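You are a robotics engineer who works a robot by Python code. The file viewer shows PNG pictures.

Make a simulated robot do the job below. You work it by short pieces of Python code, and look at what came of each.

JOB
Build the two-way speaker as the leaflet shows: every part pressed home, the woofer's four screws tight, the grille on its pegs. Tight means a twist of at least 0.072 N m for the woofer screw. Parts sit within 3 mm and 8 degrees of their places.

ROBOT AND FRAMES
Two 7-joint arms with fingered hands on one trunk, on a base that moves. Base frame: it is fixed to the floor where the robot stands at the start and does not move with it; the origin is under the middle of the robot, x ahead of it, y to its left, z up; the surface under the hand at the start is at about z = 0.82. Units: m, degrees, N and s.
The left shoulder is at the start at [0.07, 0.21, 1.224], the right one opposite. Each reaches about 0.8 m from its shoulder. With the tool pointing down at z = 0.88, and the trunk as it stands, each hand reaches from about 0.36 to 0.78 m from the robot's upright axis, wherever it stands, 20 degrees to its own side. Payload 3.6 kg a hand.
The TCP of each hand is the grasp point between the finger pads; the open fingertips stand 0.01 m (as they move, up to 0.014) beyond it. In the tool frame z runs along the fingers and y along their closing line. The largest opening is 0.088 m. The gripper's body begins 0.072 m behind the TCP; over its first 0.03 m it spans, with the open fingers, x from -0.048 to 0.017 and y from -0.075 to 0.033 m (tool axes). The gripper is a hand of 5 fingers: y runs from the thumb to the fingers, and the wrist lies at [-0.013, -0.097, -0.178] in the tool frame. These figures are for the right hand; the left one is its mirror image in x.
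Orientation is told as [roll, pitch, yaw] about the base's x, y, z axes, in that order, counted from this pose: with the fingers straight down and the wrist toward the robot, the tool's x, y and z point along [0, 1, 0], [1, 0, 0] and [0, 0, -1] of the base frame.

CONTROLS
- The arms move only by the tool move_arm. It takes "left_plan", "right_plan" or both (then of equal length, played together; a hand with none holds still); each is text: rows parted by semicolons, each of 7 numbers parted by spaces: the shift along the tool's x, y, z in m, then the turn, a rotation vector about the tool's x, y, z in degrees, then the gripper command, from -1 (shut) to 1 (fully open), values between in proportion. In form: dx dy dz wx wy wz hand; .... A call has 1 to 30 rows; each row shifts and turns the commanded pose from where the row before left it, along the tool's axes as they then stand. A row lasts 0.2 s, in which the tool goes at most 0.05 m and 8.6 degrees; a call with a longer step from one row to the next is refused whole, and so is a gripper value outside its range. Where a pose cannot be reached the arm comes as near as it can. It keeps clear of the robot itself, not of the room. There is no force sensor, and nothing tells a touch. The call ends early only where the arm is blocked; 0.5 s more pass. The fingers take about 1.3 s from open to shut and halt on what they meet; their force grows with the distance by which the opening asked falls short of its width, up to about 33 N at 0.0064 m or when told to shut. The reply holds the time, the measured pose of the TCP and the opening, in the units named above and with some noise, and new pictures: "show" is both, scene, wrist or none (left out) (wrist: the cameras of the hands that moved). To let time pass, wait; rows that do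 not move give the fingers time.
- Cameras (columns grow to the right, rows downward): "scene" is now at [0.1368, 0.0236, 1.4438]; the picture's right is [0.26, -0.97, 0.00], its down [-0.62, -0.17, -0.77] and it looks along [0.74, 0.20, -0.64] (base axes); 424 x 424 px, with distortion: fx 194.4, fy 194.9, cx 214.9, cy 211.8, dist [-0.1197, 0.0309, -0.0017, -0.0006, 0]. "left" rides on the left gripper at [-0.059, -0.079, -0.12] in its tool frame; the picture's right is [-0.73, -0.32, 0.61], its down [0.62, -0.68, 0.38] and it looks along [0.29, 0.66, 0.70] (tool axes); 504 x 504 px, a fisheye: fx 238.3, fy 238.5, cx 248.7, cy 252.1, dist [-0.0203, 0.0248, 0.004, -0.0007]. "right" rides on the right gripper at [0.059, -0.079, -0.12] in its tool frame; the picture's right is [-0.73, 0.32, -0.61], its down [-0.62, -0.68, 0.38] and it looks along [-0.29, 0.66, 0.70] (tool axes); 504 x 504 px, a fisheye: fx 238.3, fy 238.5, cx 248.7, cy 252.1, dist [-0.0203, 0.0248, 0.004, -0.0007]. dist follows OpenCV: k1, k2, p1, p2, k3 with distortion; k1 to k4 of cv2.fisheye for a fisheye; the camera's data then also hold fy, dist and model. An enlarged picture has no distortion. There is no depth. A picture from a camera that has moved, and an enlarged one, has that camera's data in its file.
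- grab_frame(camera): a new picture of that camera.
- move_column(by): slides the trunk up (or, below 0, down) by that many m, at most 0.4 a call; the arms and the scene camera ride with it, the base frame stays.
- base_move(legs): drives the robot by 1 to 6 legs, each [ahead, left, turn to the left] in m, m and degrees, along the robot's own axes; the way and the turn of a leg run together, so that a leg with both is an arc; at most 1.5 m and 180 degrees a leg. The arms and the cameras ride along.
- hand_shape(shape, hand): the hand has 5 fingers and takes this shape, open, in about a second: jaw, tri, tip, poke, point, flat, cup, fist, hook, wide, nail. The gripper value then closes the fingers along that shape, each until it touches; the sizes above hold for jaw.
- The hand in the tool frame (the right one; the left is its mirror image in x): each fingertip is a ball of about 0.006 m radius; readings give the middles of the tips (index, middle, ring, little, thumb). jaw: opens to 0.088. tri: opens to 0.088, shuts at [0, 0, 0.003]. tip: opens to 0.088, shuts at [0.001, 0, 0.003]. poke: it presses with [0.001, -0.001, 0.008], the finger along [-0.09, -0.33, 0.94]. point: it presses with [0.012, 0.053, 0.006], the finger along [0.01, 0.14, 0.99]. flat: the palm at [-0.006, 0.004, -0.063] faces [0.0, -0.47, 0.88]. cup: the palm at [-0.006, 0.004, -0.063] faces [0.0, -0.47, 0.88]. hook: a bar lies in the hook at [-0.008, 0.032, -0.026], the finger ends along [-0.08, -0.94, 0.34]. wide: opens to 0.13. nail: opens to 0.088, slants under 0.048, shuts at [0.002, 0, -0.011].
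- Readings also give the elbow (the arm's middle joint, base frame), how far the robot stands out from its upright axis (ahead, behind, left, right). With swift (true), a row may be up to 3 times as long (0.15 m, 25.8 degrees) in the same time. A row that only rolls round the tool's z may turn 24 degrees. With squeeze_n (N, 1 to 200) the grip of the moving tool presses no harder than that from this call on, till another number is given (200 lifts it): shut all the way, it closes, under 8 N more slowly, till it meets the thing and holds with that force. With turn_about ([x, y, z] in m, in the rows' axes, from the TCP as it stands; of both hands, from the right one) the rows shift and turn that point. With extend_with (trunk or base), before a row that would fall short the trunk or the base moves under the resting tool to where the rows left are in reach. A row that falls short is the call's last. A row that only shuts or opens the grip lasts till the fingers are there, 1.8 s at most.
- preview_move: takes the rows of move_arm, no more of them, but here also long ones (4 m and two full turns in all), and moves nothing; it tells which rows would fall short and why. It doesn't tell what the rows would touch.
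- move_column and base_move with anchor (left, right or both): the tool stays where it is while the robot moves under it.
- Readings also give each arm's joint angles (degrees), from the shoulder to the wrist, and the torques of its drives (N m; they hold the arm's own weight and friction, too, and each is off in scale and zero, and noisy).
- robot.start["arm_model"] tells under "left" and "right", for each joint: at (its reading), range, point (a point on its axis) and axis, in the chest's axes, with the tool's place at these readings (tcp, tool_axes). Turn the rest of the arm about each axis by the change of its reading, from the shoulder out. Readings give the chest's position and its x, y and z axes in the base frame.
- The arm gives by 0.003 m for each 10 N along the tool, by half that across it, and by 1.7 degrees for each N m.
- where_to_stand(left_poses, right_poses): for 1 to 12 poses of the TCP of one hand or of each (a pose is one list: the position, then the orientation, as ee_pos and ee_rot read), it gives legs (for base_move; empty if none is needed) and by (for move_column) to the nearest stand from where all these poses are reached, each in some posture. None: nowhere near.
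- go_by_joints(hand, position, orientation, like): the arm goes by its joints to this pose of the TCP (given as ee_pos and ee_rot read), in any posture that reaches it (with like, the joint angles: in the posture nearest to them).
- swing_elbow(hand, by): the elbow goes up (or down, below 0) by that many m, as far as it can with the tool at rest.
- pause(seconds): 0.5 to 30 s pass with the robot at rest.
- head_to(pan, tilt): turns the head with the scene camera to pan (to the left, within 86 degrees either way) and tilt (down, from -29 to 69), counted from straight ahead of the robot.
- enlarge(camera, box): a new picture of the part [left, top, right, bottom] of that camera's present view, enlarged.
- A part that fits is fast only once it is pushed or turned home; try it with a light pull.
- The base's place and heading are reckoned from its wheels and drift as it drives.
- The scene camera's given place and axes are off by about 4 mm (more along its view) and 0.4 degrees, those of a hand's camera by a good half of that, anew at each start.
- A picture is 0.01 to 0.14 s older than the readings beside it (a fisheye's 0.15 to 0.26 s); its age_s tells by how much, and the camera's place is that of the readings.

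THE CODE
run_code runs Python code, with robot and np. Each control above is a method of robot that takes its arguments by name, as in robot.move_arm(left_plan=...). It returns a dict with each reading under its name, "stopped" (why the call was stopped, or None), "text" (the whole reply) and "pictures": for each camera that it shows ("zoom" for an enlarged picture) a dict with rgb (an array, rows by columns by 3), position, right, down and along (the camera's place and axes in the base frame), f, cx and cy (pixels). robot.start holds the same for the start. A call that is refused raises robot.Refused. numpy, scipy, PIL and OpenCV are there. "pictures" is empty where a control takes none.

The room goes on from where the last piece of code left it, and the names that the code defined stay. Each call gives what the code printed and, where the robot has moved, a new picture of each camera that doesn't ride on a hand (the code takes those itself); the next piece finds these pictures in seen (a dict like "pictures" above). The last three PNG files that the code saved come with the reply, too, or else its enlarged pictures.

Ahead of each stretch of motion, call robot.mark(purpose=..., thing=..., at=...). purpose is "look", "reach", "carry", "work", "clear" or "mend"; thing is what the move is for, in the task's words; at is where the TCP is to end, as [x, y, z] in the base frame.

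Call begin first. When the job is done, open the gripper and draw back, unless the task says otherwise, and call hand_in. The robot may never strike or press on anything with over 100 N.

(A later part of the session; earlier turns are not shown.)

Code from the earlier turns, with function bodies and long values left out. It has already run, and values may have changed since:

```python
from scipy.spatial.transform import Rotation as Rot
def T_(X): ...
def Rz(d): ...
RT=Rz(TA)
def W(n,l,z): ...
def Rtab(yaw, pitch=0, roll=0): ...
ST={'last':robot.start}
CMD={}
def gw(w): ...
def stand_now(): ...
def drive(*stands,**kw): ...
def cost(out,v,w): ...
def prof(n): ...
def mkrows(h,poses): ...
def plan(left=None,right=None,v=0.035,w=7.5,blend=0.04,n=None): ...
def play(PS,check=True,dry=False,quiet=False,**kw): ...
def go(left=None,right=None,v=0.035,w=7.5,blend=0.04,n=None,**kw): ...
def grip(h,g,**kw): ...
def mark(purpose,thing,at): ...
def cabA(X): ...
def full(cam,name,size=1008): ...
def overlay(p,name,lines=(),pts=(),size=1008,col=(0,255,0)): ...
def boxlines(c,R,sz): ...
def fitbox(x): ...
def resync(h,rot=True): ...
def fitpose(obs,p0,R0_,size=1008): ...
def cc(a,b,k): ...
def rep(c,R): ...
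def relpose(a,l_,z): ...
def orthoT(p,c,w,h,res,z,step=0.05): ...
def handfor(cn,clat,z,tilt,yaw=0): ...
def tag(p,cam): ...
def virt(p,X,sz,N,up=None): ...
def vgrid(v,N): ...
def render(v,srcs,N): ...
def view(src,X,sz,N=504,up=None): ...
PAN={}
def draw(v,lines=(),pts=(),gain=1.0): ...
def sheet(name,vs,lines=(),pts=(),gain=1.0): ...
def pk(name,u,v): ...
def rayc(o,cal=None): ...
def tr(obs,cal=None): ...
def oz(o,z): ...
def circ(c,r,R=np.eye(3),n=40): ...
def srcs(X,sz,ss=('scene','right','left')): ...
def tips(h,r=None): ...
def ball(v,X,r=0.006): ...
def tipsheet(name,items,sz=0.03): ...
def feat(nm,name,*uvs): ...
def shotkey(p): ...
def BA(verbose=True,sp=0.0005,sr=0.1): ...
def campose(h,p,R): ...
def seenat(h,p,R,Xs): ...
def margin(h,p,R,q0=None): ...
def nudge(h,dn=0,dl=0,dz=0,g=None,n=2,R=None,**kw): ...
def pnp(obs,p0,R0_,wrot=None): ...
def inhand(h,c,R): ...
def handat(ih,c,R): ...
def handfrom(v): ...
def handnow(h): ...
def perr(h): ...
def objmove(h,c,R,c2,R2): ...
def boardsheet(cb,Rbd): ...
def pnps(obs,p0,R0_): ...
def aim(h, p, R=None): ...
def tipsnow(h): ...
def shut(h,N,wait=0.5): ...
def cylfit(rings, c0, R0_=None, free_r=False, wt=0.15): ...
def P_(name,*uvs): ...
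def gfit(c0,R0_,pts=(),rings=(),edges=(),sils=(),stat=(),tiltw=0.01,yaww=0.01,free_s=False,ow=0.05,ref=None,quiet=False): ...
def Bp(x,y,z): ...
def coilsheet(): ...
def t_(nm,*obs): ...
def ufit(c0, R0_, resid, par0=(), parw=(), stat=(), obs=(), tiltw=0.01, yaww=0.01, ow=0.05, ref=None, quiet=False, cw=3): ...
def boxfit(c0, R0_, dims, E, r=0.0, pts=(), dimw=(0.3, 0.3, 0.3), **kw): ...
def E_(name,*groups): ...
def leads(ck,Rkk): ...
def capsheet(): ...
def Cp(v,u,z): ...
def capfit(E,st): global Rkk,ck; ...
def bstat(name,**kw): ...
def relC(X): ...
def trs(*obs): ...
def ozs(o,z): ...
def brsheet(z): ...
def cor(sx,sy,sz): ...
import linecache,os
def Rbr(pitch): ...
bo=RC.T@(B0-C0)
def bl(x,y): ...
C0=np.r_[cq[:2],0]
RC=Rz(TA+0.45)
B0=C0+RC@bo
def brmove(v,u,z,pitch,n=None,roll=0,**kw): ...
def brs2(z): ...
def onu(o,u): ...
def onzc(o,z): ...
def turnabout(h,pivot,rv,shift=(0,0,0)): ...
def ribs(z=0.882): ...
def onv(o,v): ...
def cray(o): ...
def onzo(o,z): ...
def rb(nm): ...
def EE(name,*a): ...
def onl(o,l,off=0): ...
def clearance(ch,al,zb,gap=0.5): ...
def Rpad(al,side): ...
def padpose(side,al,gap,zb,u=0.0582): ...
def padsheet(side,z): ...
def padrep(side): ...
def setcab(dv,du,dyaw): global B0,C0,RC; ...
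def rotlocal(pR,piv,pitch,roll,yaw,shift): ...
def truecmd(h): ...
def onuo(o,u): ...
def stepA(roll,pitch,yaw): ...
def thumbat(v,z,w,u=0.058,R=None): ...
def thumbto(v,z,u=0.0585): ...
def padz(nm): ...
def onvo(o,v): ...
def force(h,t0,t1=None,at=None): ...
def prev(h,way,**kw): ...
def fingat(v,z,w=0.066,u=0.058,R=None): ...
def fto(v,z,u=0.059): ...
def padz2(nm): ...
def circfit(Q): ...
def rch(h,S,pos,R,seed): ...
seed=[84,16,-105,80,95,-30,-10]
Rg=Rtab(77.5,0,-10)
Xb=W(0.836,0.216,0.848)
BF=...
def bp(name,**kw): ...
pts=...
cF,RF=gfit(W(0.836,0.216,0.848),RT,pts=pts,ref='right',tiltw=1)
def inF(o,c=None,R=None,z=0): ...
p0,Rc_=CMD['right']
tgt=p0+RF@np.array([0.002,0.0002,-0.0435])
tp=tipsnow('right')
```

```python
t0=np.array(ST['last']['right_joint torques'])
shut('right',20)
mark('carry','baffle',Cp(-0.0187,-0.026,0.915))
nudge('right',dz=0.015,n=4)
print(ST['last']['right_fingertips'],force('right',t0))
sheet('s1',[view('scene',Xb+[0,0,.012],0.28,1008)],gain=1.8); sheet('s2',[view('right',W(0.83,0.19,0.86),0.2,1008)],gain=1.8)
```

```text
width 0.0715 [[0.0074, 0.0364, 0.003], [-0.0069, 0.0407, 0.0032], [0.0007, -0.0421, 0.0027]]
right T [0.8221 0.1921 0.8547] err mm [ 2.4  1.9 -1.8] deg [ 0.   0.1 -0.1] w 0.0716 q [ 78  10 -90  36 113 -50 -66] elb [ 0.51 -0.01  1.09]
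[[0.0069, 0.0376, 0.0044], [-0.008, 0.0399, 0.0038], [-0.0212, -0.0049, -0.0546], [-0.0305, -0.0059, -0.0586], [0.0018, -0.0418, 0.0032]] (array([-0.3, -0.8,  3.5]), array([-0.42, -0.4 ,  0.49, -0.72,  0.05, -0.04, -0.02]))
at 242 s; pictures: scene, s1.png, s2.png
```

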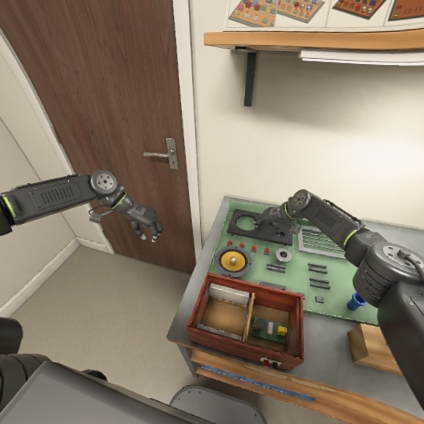

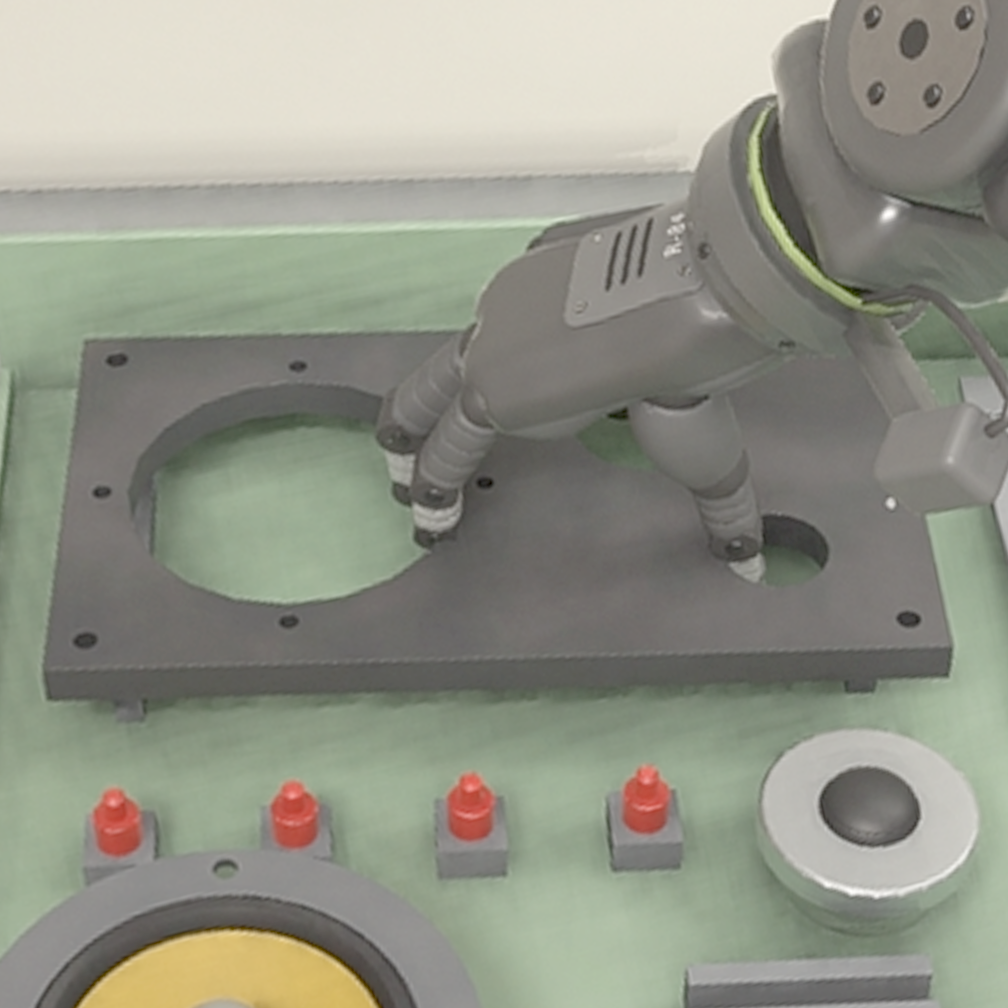

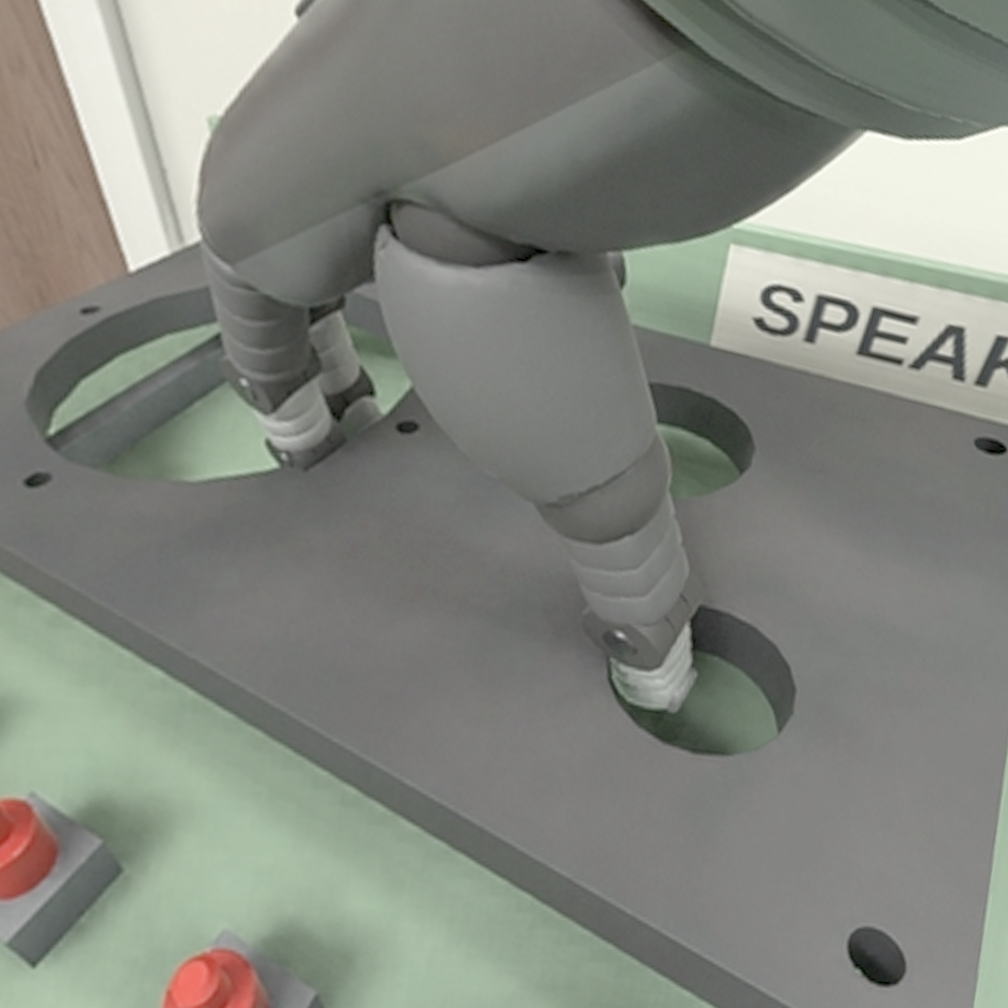

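```python
pts=bp('s1',FL=(85,339),NR=(952,647),NL=(44,670),pFL=(116,359),pNR=(908,619),pNL=(85,639),sF=(297,366),sL=(101,491),sR=(485,483),sN=(289,621),NLb=(48,699),NRb=(948,676))+bp('s2',sL=(89,310),sR=(407,427),sN=(37,480),pFR=(990,445),pNR=(876,956))
cF2,RF2=gfit(cF+[0,0,.014],RF,pts=pts,ref='right'); print(gfit.res.round(1))
ph,Rh=handnow('right'); bafh=(Rh.T@(cF2-ph),Rh.T@RF2); print(bafh[0])
for S in ((0.09,0.16,0.7,1.16),(0.10,0.16,0.7,1.20),(0.075,0.19,0.7,1.16),(0.075,0.16,0.7,1.16),(0.10,0.13,0.7,1.16)):
    print(S,[(k,round(a[1]*1000),int(a[0][3])) for k,pos,R in (('baf',(0.457,0.19,0.913),Rg),('bafHi',(0.457,0.19,0.96),Rg),('tw',(0.73,0.13,0.85),Rtab(50)),('twP',(0.50,0.171,0.93),Rtab(60)),('port',(0.595,-0.075,0.875),Rtab(50)),('portP',(0.446,0.14,0.93),Rtab(60)),('portHi',(0.446,0.14,0.99),Rtab(60)),('woof',(0.641,0.286,0.885),Rtab(60)),('woofP',(0.475,0.271,0.935),Rtab(60)),('woofHi',(0.475,0.271,1.0),Rtab(60)),('pegL',(0.735,0.33,0.845),Rtab(45)),('pegNR',(0.417,0.108,0.93),Rtab(60))) for a in [rch('right',S,pos,R,seed)]])
```

```text
centre [0.8392 0.2173 0.8616] rpy [-0.42  0.68 -1.01] s 1.0 rms 0.19 max 0.40 {'scene': [-0.1, 0.6, 1.2], 'right': [0.0, -0.0, -0.0]}
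[ 0.1  0.4  0.2  0.4 -0.1  0.4  0.1  0.3  0.2  0.  -0.2 -0.1  0.1  0.2  0.1 -0.1 -0.3 -0.2  0.1 -0.1  0.  -0.  -0.4 -0.2  0.1  0.3  0.2 -0.  -0.1 -0.  -0.4
 -0.1 -0.4 -0.2  0.  -0.2  0.3  0.   0.2  0.  -0.   0.   0.1  0.1  0.1 -0.2 -0.1 -0.3 -0.2 -0.  -0.1]
[-0.0126  0.0287 -0.0052]
(0.09, 0.16, 0.7, 1.16) [('baf', 0, 129), ('bafHi', 0, 131), ('tw', 0, 61), ('twP', 0, 123), ('port', 0, 104), ('portP', 0, 137), ('portHi', 0, 138), ('woof', 0, 72), ('woofP', 0, 116), ('woofHi', 0, 117), ('pegL', 15, 16), ('pegNR', 15, 142)]
(0.1, 0.16, 0.7, 1.2) [('baf', 0, 129), ('bafHi', 0, 131), ('tw', 0, 60), ('twP', 0, 123), ('port', 0, 103), ('portP', 0, 136), ('portHi', 0, 139), ('woof', 0, 72), ('woofP', 0, 116), ('woofHi', 0, 118), ('pegL', 17, 15), ('pegNR', 12, 142)]
(0.075, 0.19, 0.7, 1.16) [('baf', 0, 129), ('bafHi', 0, 131), ('tw', 0, 57), ('twP', 0, 122), ('port', 0, 98), ('portP', 0, 136), ('portHi', 0, 137), ('woof', 0, 72), ('woofP', 0, 117), ('woofHi', 0, 118), ('pegL', 51, 4), ('pegNR', 7, 142)]
(0.075, 0.16, 0.7, 1.16) [('baf', 0, 126), ('bafHi', 0, 128), ('tw', 0, 54), ('twP', 0, 120), ('port', 0, 100), ('portP', 0, 134), ('portHi', 0, 135), ('woof', 0, 67), ('woofP', 0, 113), ('woofHi', 0, 114), ('pegL', 29, 14), ('pegNR', 0, 142)]
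(0.1, 0.13, 0.7, 1.16) [('baf', 0, 128), ('bafHi', 0, 129), ('tw', 0, 63), ('twP', 0, 122), ('port', 0, 108), ('portP', 0, 136), ('portHi', 0, 137), ('woof', 0, 69), ('woofP', 0, 113), ('woofHi', 0, 114), ('pegL', 25, 21), ('pegNR', 13, 142)]
at 242 s; pictures: none, as the robot has not moved
```

```python
p0,Rc_=CMD['right']
S=stand_now(); dS=W(0.085-S[0],0.16-S[1],0)
c2=Cp(0,0,0.965)-dS+W(0.003,0.002,0); p,R=objmove('right',cF2,RF2,c2,RC); print(T_(p))
way=[(p0+W(-0.02,0,0.075),Rc_,None),(W(0.72,0.21,0.965),R,None),(p,R,None)]
go(right=way,v=0.03,blend=0.05)
drive((0.085,0.16,0.7))
def bafsheet(z):
    sheet('s1',[view('scene',Cp(0,0,z),0.31,1008)],gain=1.6); sheet('s2',[view('left',Cp(0,0.04,z),0.22,1008)],gain=1.6); sheet('s3',[view('right',Cp(0,-0.06,z),0.22,1008)],gain=1.6)
bafsheet(0.93)
```

```text
[0.5135 0.253  0.9595]
right T [0.5141 0.2542 0.9581] err mm [ 0.7  1.2 -1.4] deg [0.1 0.2 0.1] w 0.0721 q [ 104   31 -109  132   61  -44   34] elb [ 0.48 -0.12  1.22]
stand [0.0834 0.1643 0.3    1.1588]
left T [0.5522 0.4855 0.9337] err mm [0. 0. 0.] deg [0. 0. 0.] w 0.0184 q [ 102   73 -113   96  127  -61  -69] elb [0.27 0.66 1.17]
right T [0.4571 0.192  0.9579] err mm [0. 0. 0.] deg [0. 0. 0.] w 0.0721 q [ 104   31 -109  132   61  -44   34] elb [ 0.43 -0.18  1.21]
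at 248 s; pictures: scene, s1.png, s2.png, s3.png
```

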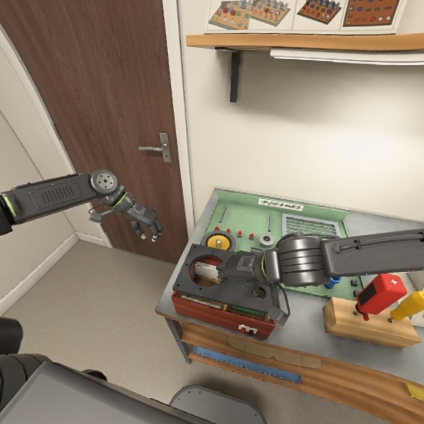

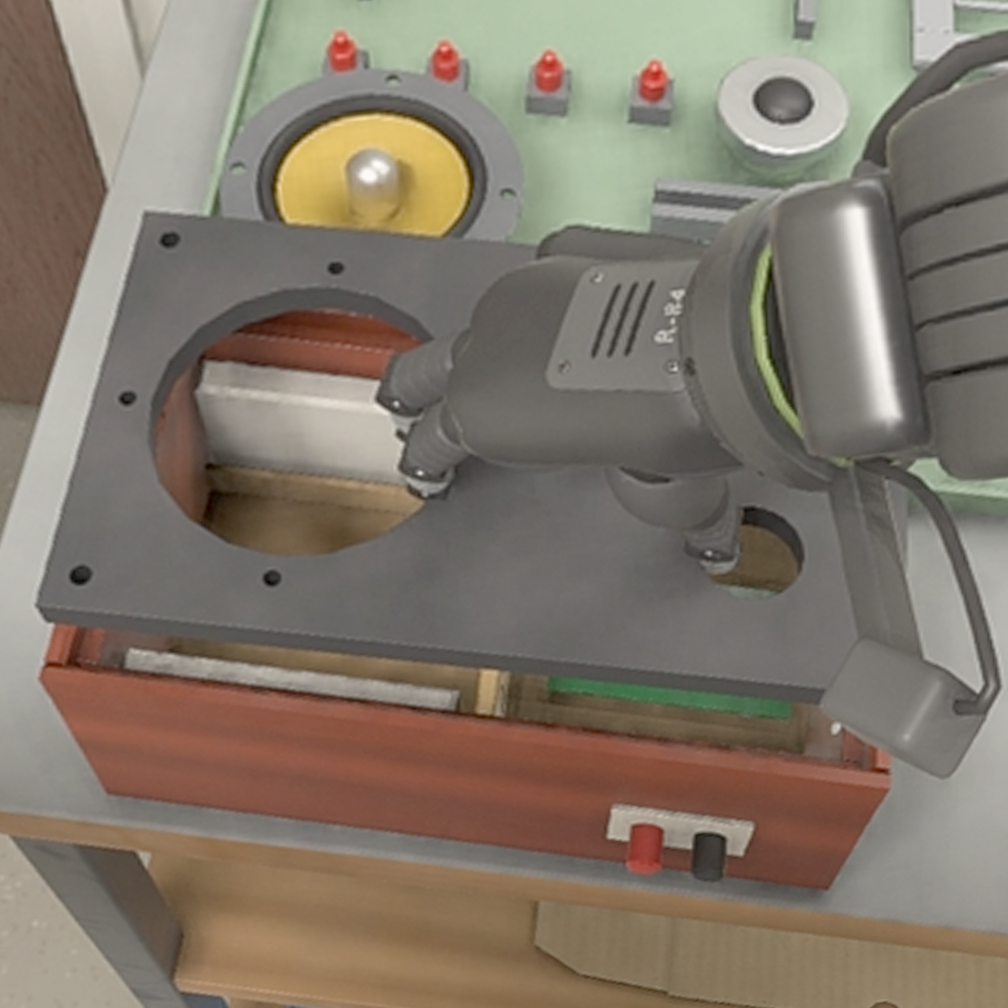

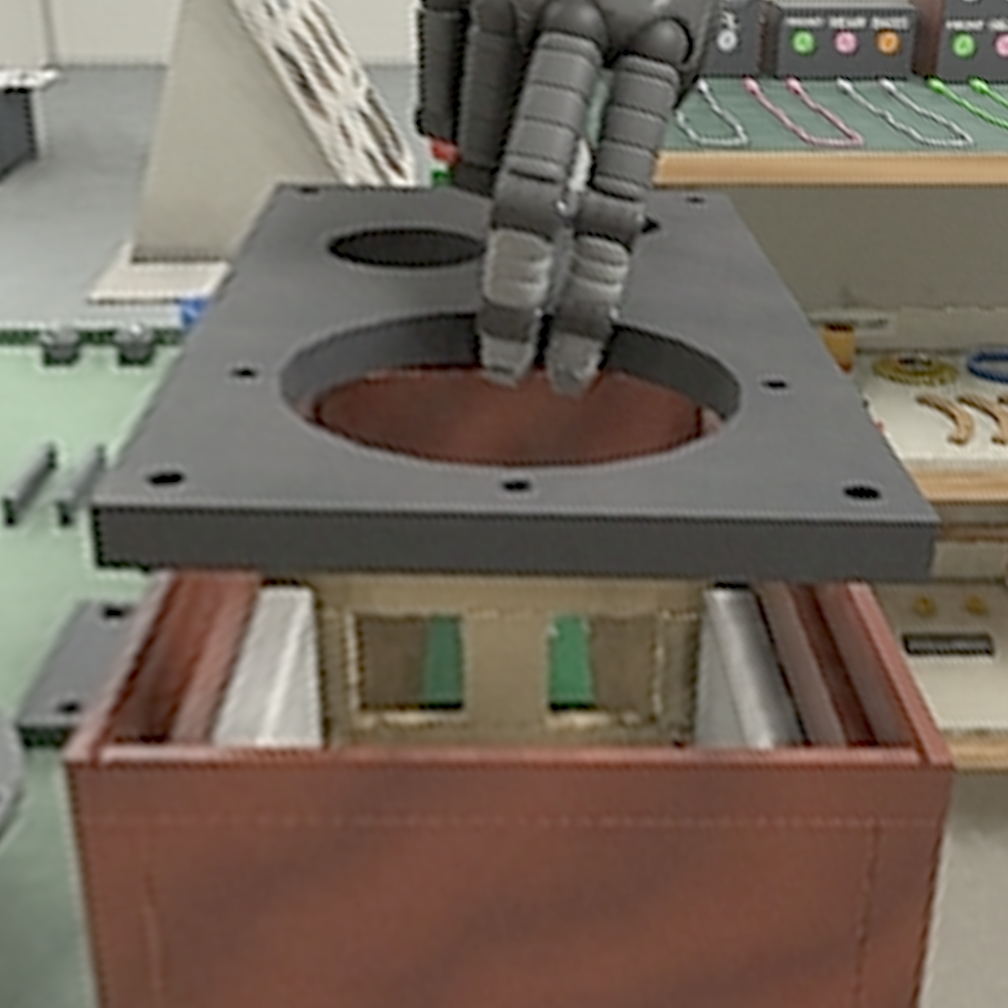

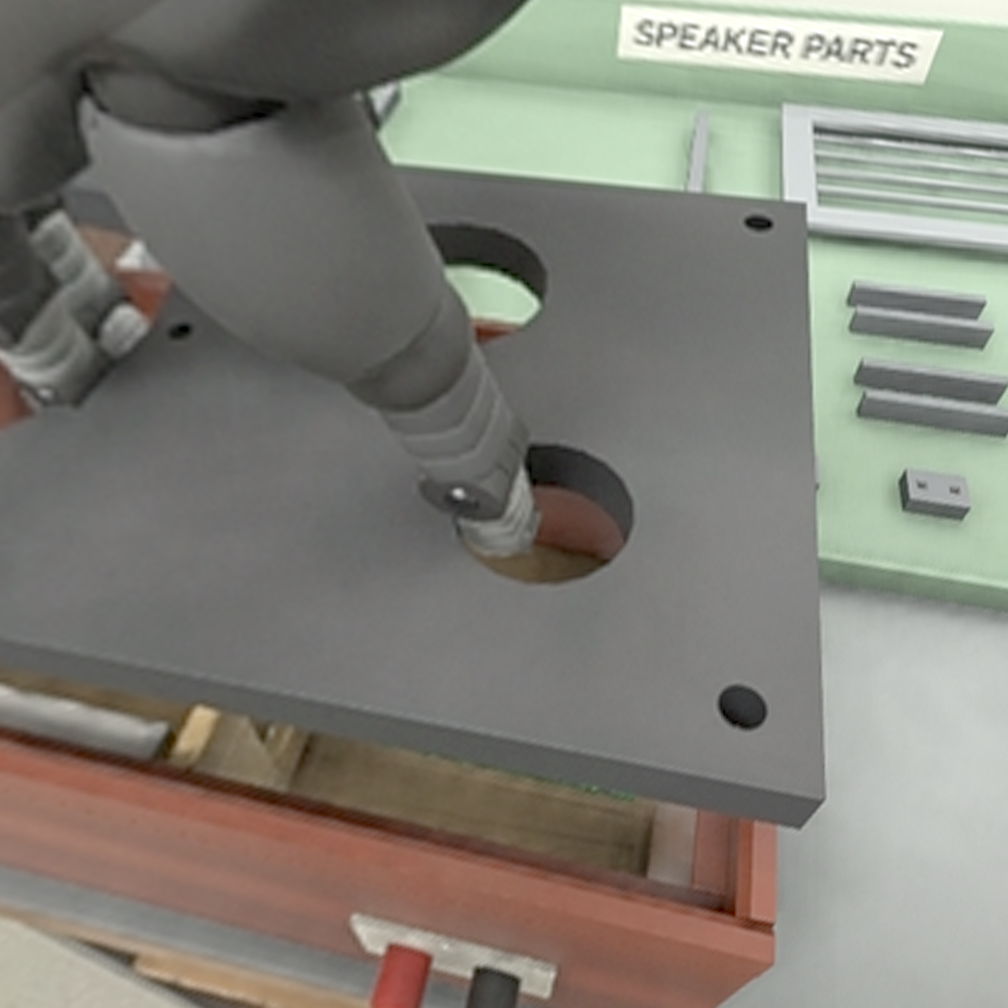

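```python
CB=dict(FL=(.07475,.1255,.919),FR=(.07475,-.1255,.919),NR=(-.07475,-.1255,.919),NL=(-.07475,.1255,.919))
for k in list(CB): CB[k+'b']=(CB[k][0]*0.997,CB[k][1]*0.998,0.82)
def cpts(name,**kw): return [(pk(name,*uv),np.array(CB[k])-[0,0,.9]) for k,uv in kw.items()]
def cstat(pts): return [(o,Cp(*(p+[0,0,.9]))) for o,p in pts]
def regcab(pts,**kw):
    global C0,RC,B0
    cq,Rq=gfit(Cp(0,0,.9),RC,pts=pts,tiltw=5,**kw); print(gfit.res.round(1))
    C0=np.r_[cq[:2],0]; RC=Rz(np.degrees(np.arctan2(Rq[1,0],Rq[0,0]))); B0=C0+RC@bo
def baffit(pts,st,z):
    c,R=gfit(Cp(0,0,z),RC,pts=pts,stat=st); print(gfit.res.round(1)); print('rel',relC(c),'rpy',Rot.from_matrix(RC.T@R).as_euler('xyz',degrees=True).round(2),'bottom corners',[relC(c+R@np.array(BF[k+'b'])).tolist() for k in ('FL','FR','NR','NL')]); return c,R
cp_=cpts('s1',NL=(41,676),NR=(890,787),NLb=(105,793),NRb=(828,889))+cpts('s2',FL=(65,760),NL=(954,767))+cpts('s3',NR=(774,960))
regcab(cp_)
pts=bp('s1',FL=(145,211),NL=(37,605),pFL=(169,239),pNL=(80,574),sF=(336,268),sL=(127,398),sN=(272,578),NLb=(46,621))+bp('s2',FL=(92,505),NL=(940,520),FLb=(97,566),NLb=(932,578),pFL=(166,478),pNL=(862,492),sL=(516,485),sF=(245,372),sN=(776,384),FR=(279,185),NR=(727,194))+bp('s3',FR=(806,204),NR=(825,796),NRb=(801,828),pFR=(758,222),pNR=(743,707),sR=(180,330))
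cF2,RF2=baffit(pts,cstat(cp_),0.965)
```

```text
centre [0.4747 0.2182 0.8997] rpy [ 0.03  0.02 -0.55] s 1.0 rms 0.27 max 0.69 {'scene': [-0.6, 0.1, 0.4], 'left': [1.5, 1.3, -0.5], 'right': [-0.9, -1.5, 0.2]}
[-0.6  0.4  0.  -0.3 -0.  -0.1  0.7 -0.3  0.   0.2 -0.1  0.1 -0.   0.2 -0.3  0.  -0.2  0.3 -0.  -0.   0. ]
centre [0.475  0.2182 0.9641] rpy [-0.71 -1.37  0.41] s 1.001 rms 0.25 max 0.84 {'scene': [-0.5, 0.1, 0.3], 'left': [1.3, 1.4, -0.2], 'right': [-0.4, -1.5, -1.0]}
[-0.   0.2  0.1  0.1  0.5  0.3 -0.1 -0.3 -0.2  0.1 -0.3 -0.1 -0.1  0.1 -0.1  0.2 -0.2 -0.   0.1 -0.   0.  -0.1 -0.1 -0.1  0.2 -0.1  0.4 -0.1 -0.2  0.4 -0.1
  0.2 -0.5  0.1  0.4 -0.8 -0.3 -0.2  0.  -0.1 -0.1  0.3 -0.2 -0.1  0.1 -0.1  0.  -0.2 -0.1 -0.1  0.1 -0.1 -0.1  0.3  0.6  0.1  0.   0.1 -0.1  0.1 -0.2  0.
 -0.1 -0.1  0.4 -0.1 -0.1 -0.3 -0.3  0.1  0.3  0.   0.4 -0.   0.4 -0.7  0.6  0.  -0.3 -0.  -0.1  0.6 -0.2  0.1  0.2 -0.1  0.1  0.1  0.3 -0.3  0.2 -0.1  0.2
 -0.1 -0.4  0. ]
rel [  0.3   0.  964.1] rpy [-0.71 -1.37  0.96] bottom corners [[66.9, 119.4, 952.2], [70.8, -117.4, 955.2], [-65.7, -119.7, 951.9], [-69.6, 117.1, 949.0]]
at 248 s; pictures: none, as the robot has not moved
```

```python
o=gfit.off['right']
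p,R=objmove('right',cF2-o,RF2,Cp(0,0,0.934)-o,RC)
go(right=[(p,R,None)],n=5)
def corners(z=0.921):
    sheet('s1',[view('left',Cp(.068,.119,z),0.04),view('left',Cp(-.068,.119,z),0.04),view('right',Cp(-.068,-.119,z),0.045),view('right',Cp(.068,-.119,z),0.05)],gain=1.6)
    sheet('s2',[view('scene',Cp(.068,.119,z),0.05),view('scene',Cp(-.068,.119,z),0.05),view('right',Cp(-.068,0,z),0.05),view('scene',Cp(-.068,-.05,z),0.05)],gain=1.6)
corners()
```

```text
right T [0.4575 0.1929 0.9263] err mm [ 1.3  0.6 -1.6] deg [-0.1 -0.4 -0.1] w 0.0721 q [  99   31 -110  131   54  -44   36] elb [ 0.44 -0.18  1.19]
at 250 s; pictures: scene, s1.png, s2.png
```

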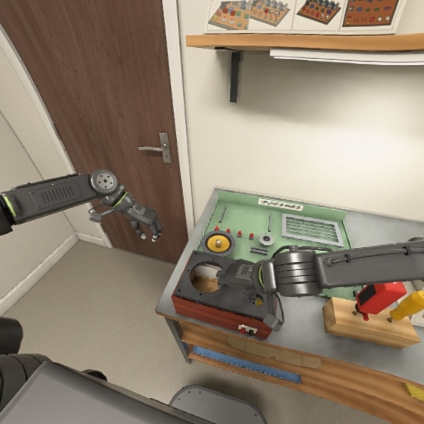

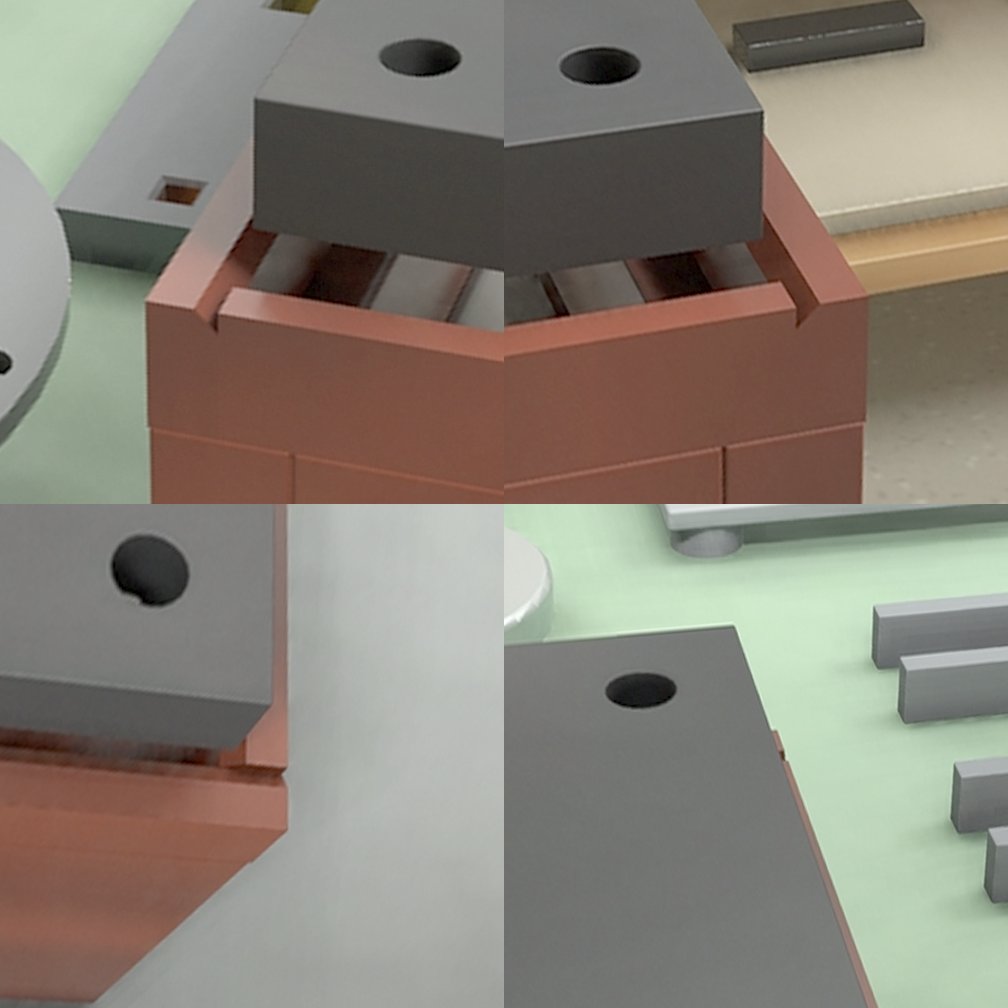

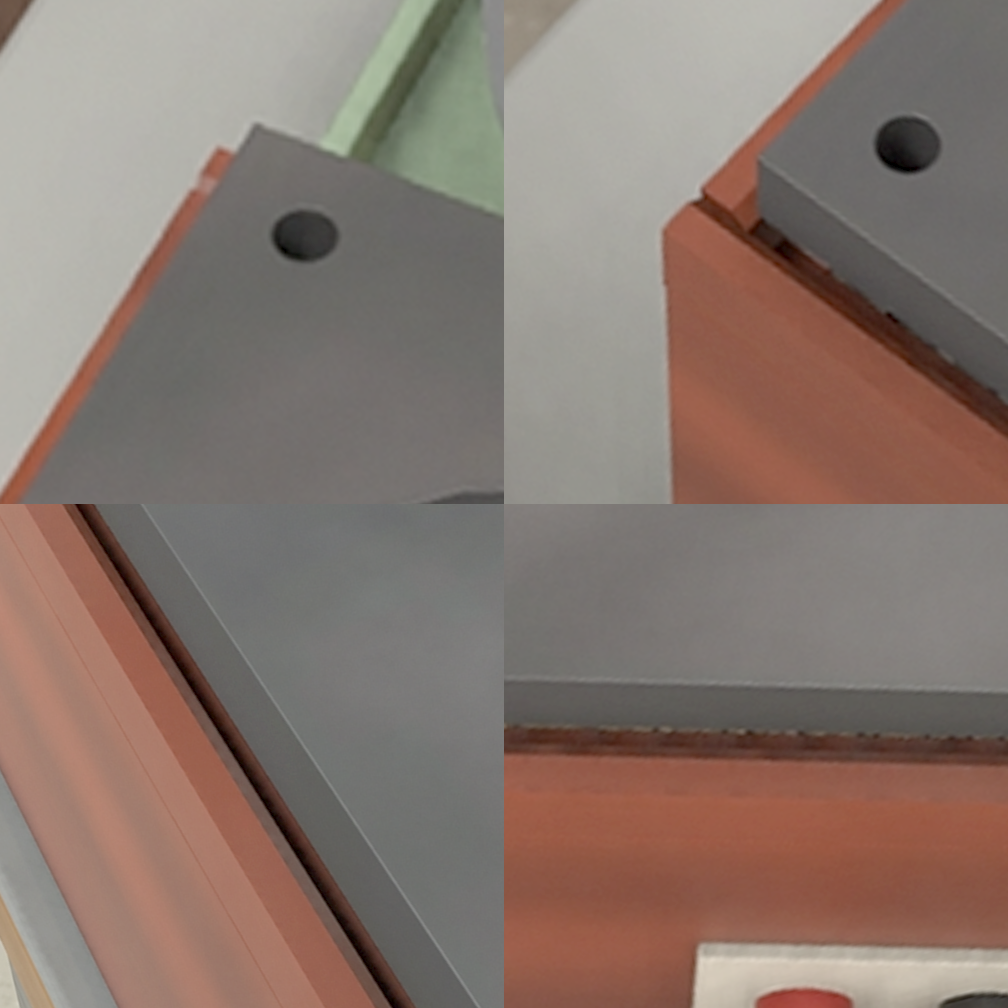

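```python
cp_=cpts('s1',FL=(146,301),NL=(869,296),NR=(287,830),FR=(778,730))+cpts('s2',FL=(217,147),NL=(663,234))
regcab(cp_)
pts=bp('s1',FL=(255,98),FLb=(254,228),pFL=(420,57),NL=(763,111),NLb=(762,238),pNL=(600,66),NR=(271,704),NRb=(235,750),pNR=(150,570),FR=(735,626),pFR=(641,690))+bp('s2',FL=(254,124),pFL=(305,236),NL=(759,157),NLb=(759,217),pNL=(908,144))
cF2,RF2=baffit(pts,cstat(cp_),0.934)
```

```text
centre [0.4745 0.2188 0.9009] rpy [ 0.  -0.  -0.4] s 1.0 rms 0.04 max 0.08 {'left': [0.1, -0.2, 0.5], 'right': [-0.5, -1.6, 1.2], 'scene': [0.4, 1.8, -1.7]}
[ 0.  -0.   0.  -0.   0.  -0.   0.  -0.1  0.  -0.   0.1 -0.  -0.  -0.1 -0.   0.   0.1  0. ]
centre [0.4739 0.2184 0.9348] rpy [-0.52 -0.35 -0.67] s 1.001 rms 0.13 max 0.36 {'left': [0.0, 0.1, -0.2], 'right': [-0.8, -1.2, 0.6], 'scene': [-0.4, 1.0, -1.2]}
[ 0.   0.   0.  -0.1  0.1 -0.1  0.1  0.   0.  -0.  -0.1  0.2  0.   0.1 -0.1 -0.1 -0.1  0.2  0.   0.   0.  -0.1  0.2 -0.1 -0.1  0.2 -0.   0.   0.1  0.1 -0.
  0.1  0.   0.2 -0.2  0.   0.1 -0.2  0.  -0.1 -0.  -0.   0.1  0.   0.  -0.1 -0.2 -0.1 -0.1 -0.  -0.   0.1  0.1 -0.1  0.2 -0.3  0.1 -0.1 -0.3 -0.1 -0.3  0.2
 -0.1  0.1  0.4  0.2]
rel [ -0.6  -0.5 934.8] rpy [-0.52 -0.35 -0.28] bottom corners [[68.3, 117.5, 922.1], [67.2, -119.3, 924.3], [-69.4, -118.6, 923.4], [-68.3, 118.2, 921.3]]
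at 250 s; pictures: none, as the robot has not moved
```

```python
o=gfit.off['right']; t0=np.array(ST['last']['right_joint torques'])
w1=objmove('right',cF2-o,RF2,Cp(0,0,0.9325)-o,RC)+(None,); w2=objmove('right',cF2-o,RF2,Cp(0,0,0.921)-o,RC)+(None,)
mark('work','baffle',w2[0])
go(right=[w1,w2],n=6,blend=0.001); print(force('right',t0),ST['last']['right_fingertips'])
corners(0.919)
```

```text
right T [0.4589 0.1941 0.9143] err mm [2.1 1.3 0.3] deg [-0.  -0.  -0.3] w 0.0722 q [  96   31 -111  130   52  -43   36] elb [ 0.43 -0.18  1.18]
(array([-0.1,  0.9, -1.6]), array([ 0.62, -0.66, -0.11, -0.11,  0.07,  0.02, -0.11])) [[0.0082, 0.0354, 0.0039], [-0.0072, 0.0405, 0.0038], [-0.0212, -0.0049, -0.0546], [-0.0305, -0.0059, -0.0586], [-0.0013, -0.043, 0.003]]
at 251 s; pictures: scene, s1.png, s2.png
```

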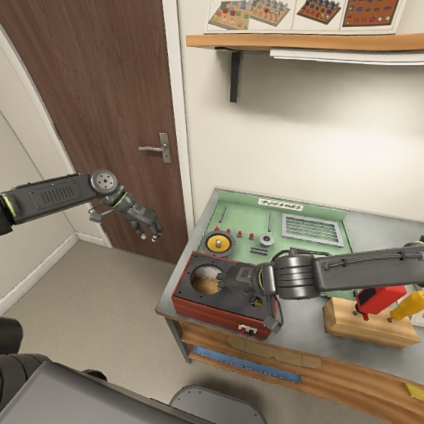

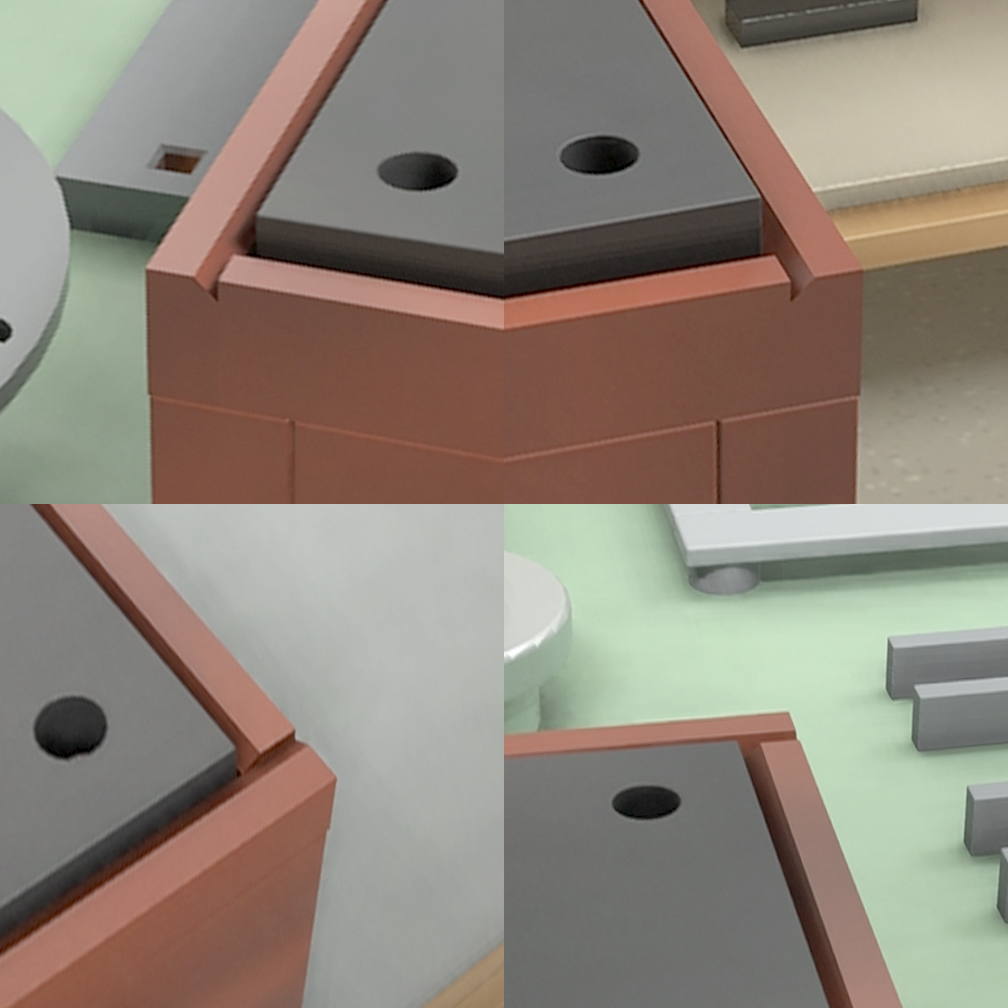

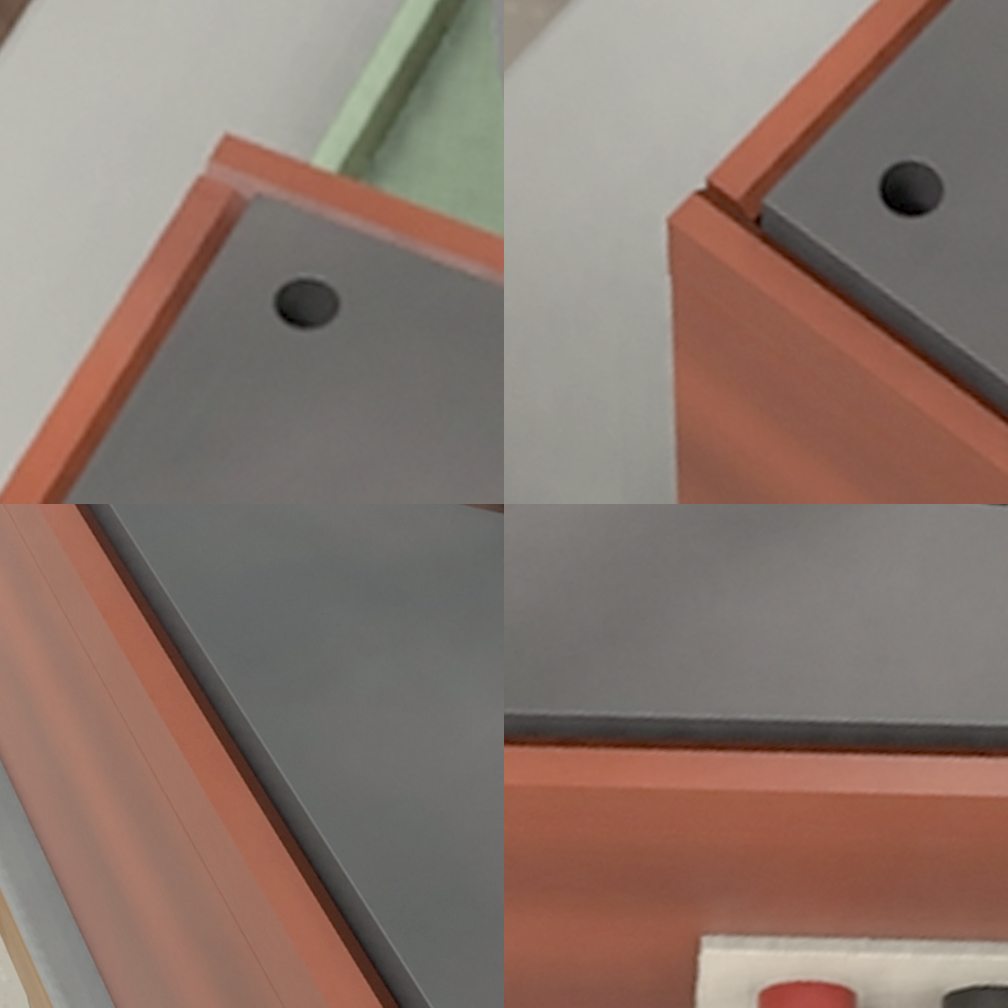

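```python
nudge('right',dn=-0.0005,dz=-0.009,n=4,squeeze_n=28); print(force('right',t0),ST['last']['right_fingertips'])
corners(0.919)
```

```text
right T [0.4575 0.1944 0.9116] err mm [1.1 1.6 6.6] deg [ 0.1 -0.3 -0.1] w 0.0707 q [  96   31 -111  129   51  -43   36] elb [ 0.43 -0.18  1.17]
(array([  0.6,   1.6, -14.3]), array([ 0.33, -1.09,  0.03,  0.17, -0.01, -0.07, -0.08])) [[0.0065, 0.0361, 0.004], [-0.0081, 0.0387, 0.0039], [-0.0212, -0.0049, -0.0546], [-0.0305, -0.0059, -0.0586], [-0.0013, -0.043, 0.003]]
at 252 s; pictures: scene, s1.png, s2.png
```

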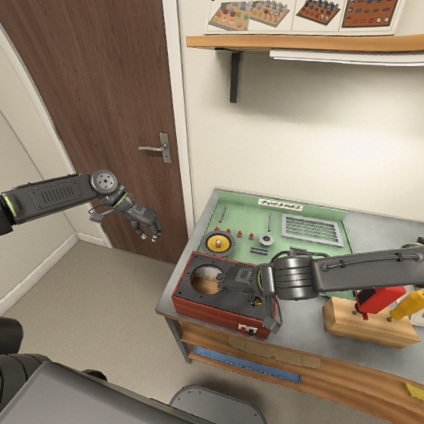

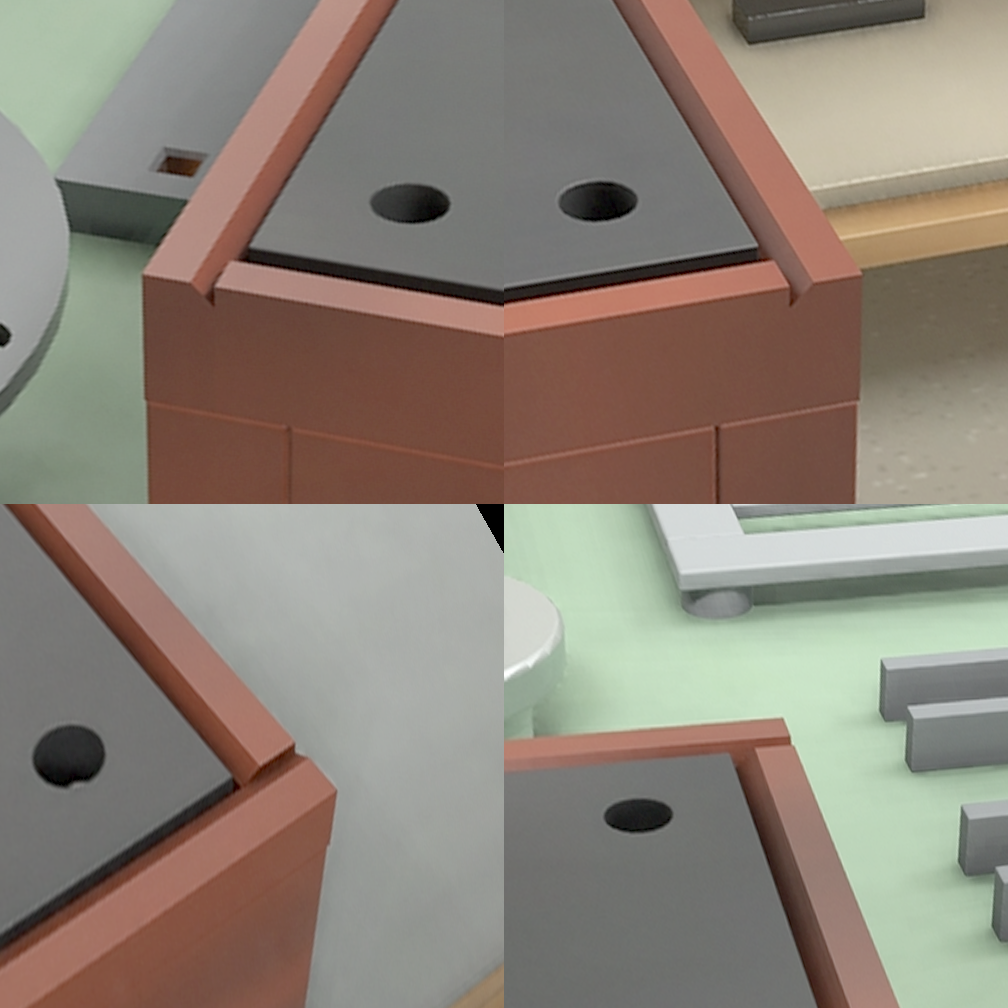

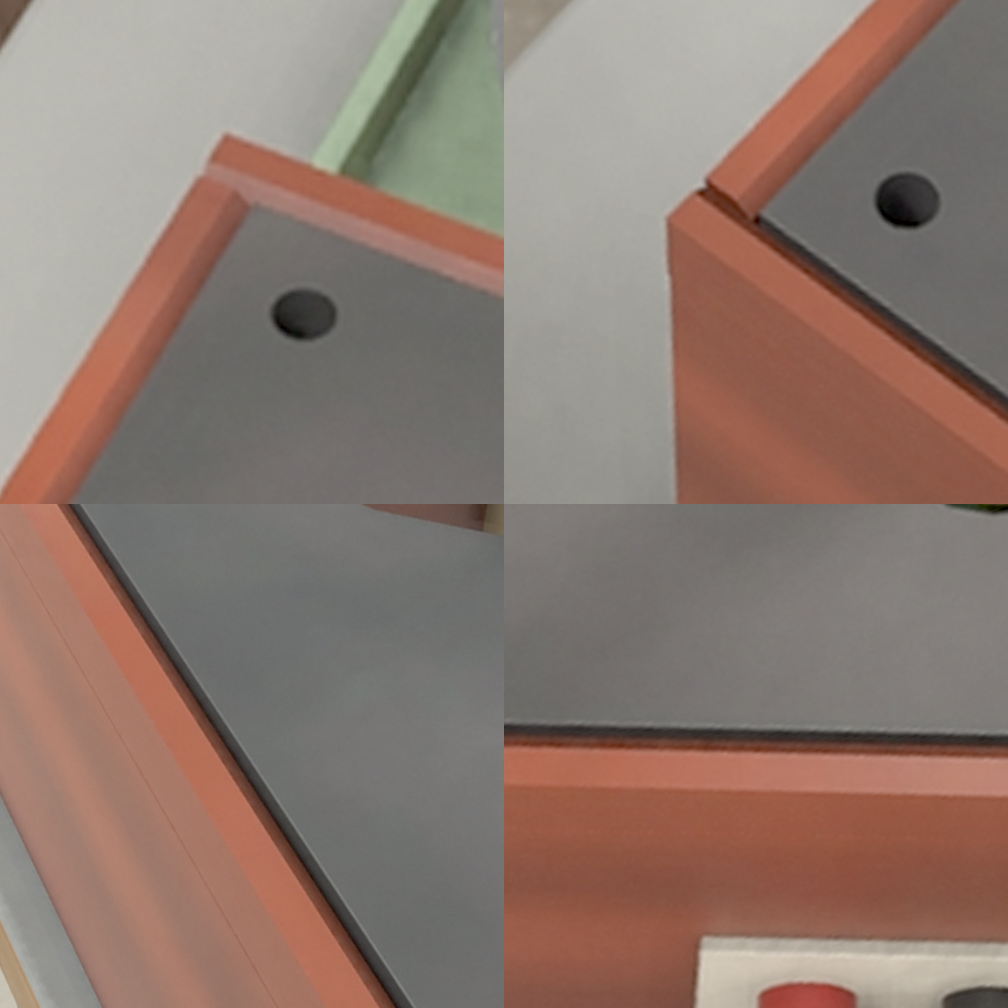

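```python
cp_=cpts('s1',FL=(142,274),NL=(863,275),NR=(337,793),FR=(783,717))+cpts('s2',FL=(226,133),NL=(667,219))
pts=bp('s1',FL=(248,246),pFL=(410,203),NL=(757,245),pNL=(598,200),NR=(234,778),pNR=(69,755),FR=(731,754),pFR=(638,815))+bp('s2',pFL=(304,314),NL=(759,215),pNL=(908,199))
cF2,RF2=baffit(pts,cstat(cp_),0.919)
nudge('right',dz=-0.005,n=2); print(force('right',t0))
corners(0.919); os.replace('s1.png','s5.png'); PAN['s5']=PAN['s1']
e=ST['last']['right_ee_pos'][2]-CMD['right'][0][2]
nudge('right',dz=e+0.0022,n=3); print(force('right',t0))
corners(0.919); os.remove('s2.png')
```

```text
centre [0.4743 0.2188 0.9193] rpy [-0.21  0.2  -0.48] s 1.001 rms 0.15 max 0.38 {'left': [0.1, -0.2, -0.2], 'right': [0.7, -2.0, -0.2], 'scene': [-0.1, 1.1, -1.9]}
[-0.   0.  -0.1  0.1  0.1  0.  -0.1 -0.1  0.1 -0.  -0.   0.1  0.   0.   0.  -0.2  0.1 -0.1  0.   0.3  0.1 -0.   0.1  0.   0.2 -0.3 -0.1  0.2  0.   0.1 -0.1
 -0.2 -0.1 -0.1 -0.  -0.1  0.1  0.  -0.1  0.3 -0.4  0.2 -0.1 -0.2 -0.2 -0.2  0.4  0.1 -0.   0.1  0. ]
rel [ -0.2   0.  919.3] rpy [-0.21  0.2  -0.08] bottom corners [[68.2, 118.3, 906.6], [67.9, -118.5, 907.5], [-68.7, -118.3, 908.0], [-68.4, 118.5, 907.1]]
right T [0.4573 0.1954 0.9095] err mm [1.  2.6 9.5] deg [ 0.2 -0.5 -0.2] w 0.0693 q [  95   31 -111  129   51  -43   36] elb [ 0.44 -0.18  1.17]
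(array([  1.5,   4.5, -26.2]), array([ 0.85, -1.06, -0.17, -0.  ,  0.05, -0.  , -0.13]))
right T [0.4588 0.1938 0.9117] err mm [2.4 1.  0. ] deg [ 0.  -0.2 -0.1] w 0.0694 q [  96   31 -111  130   52  -43   36] elb [ 0.43 -0.19  1.17]
(array([ 1.1, -1. ,  0.8]), array([-0.17, -0.07,  0.13, -0.06,  0.03, -0.01, -0.01]))
at 254 s; pictures: scene, s5.png, s1.png
```

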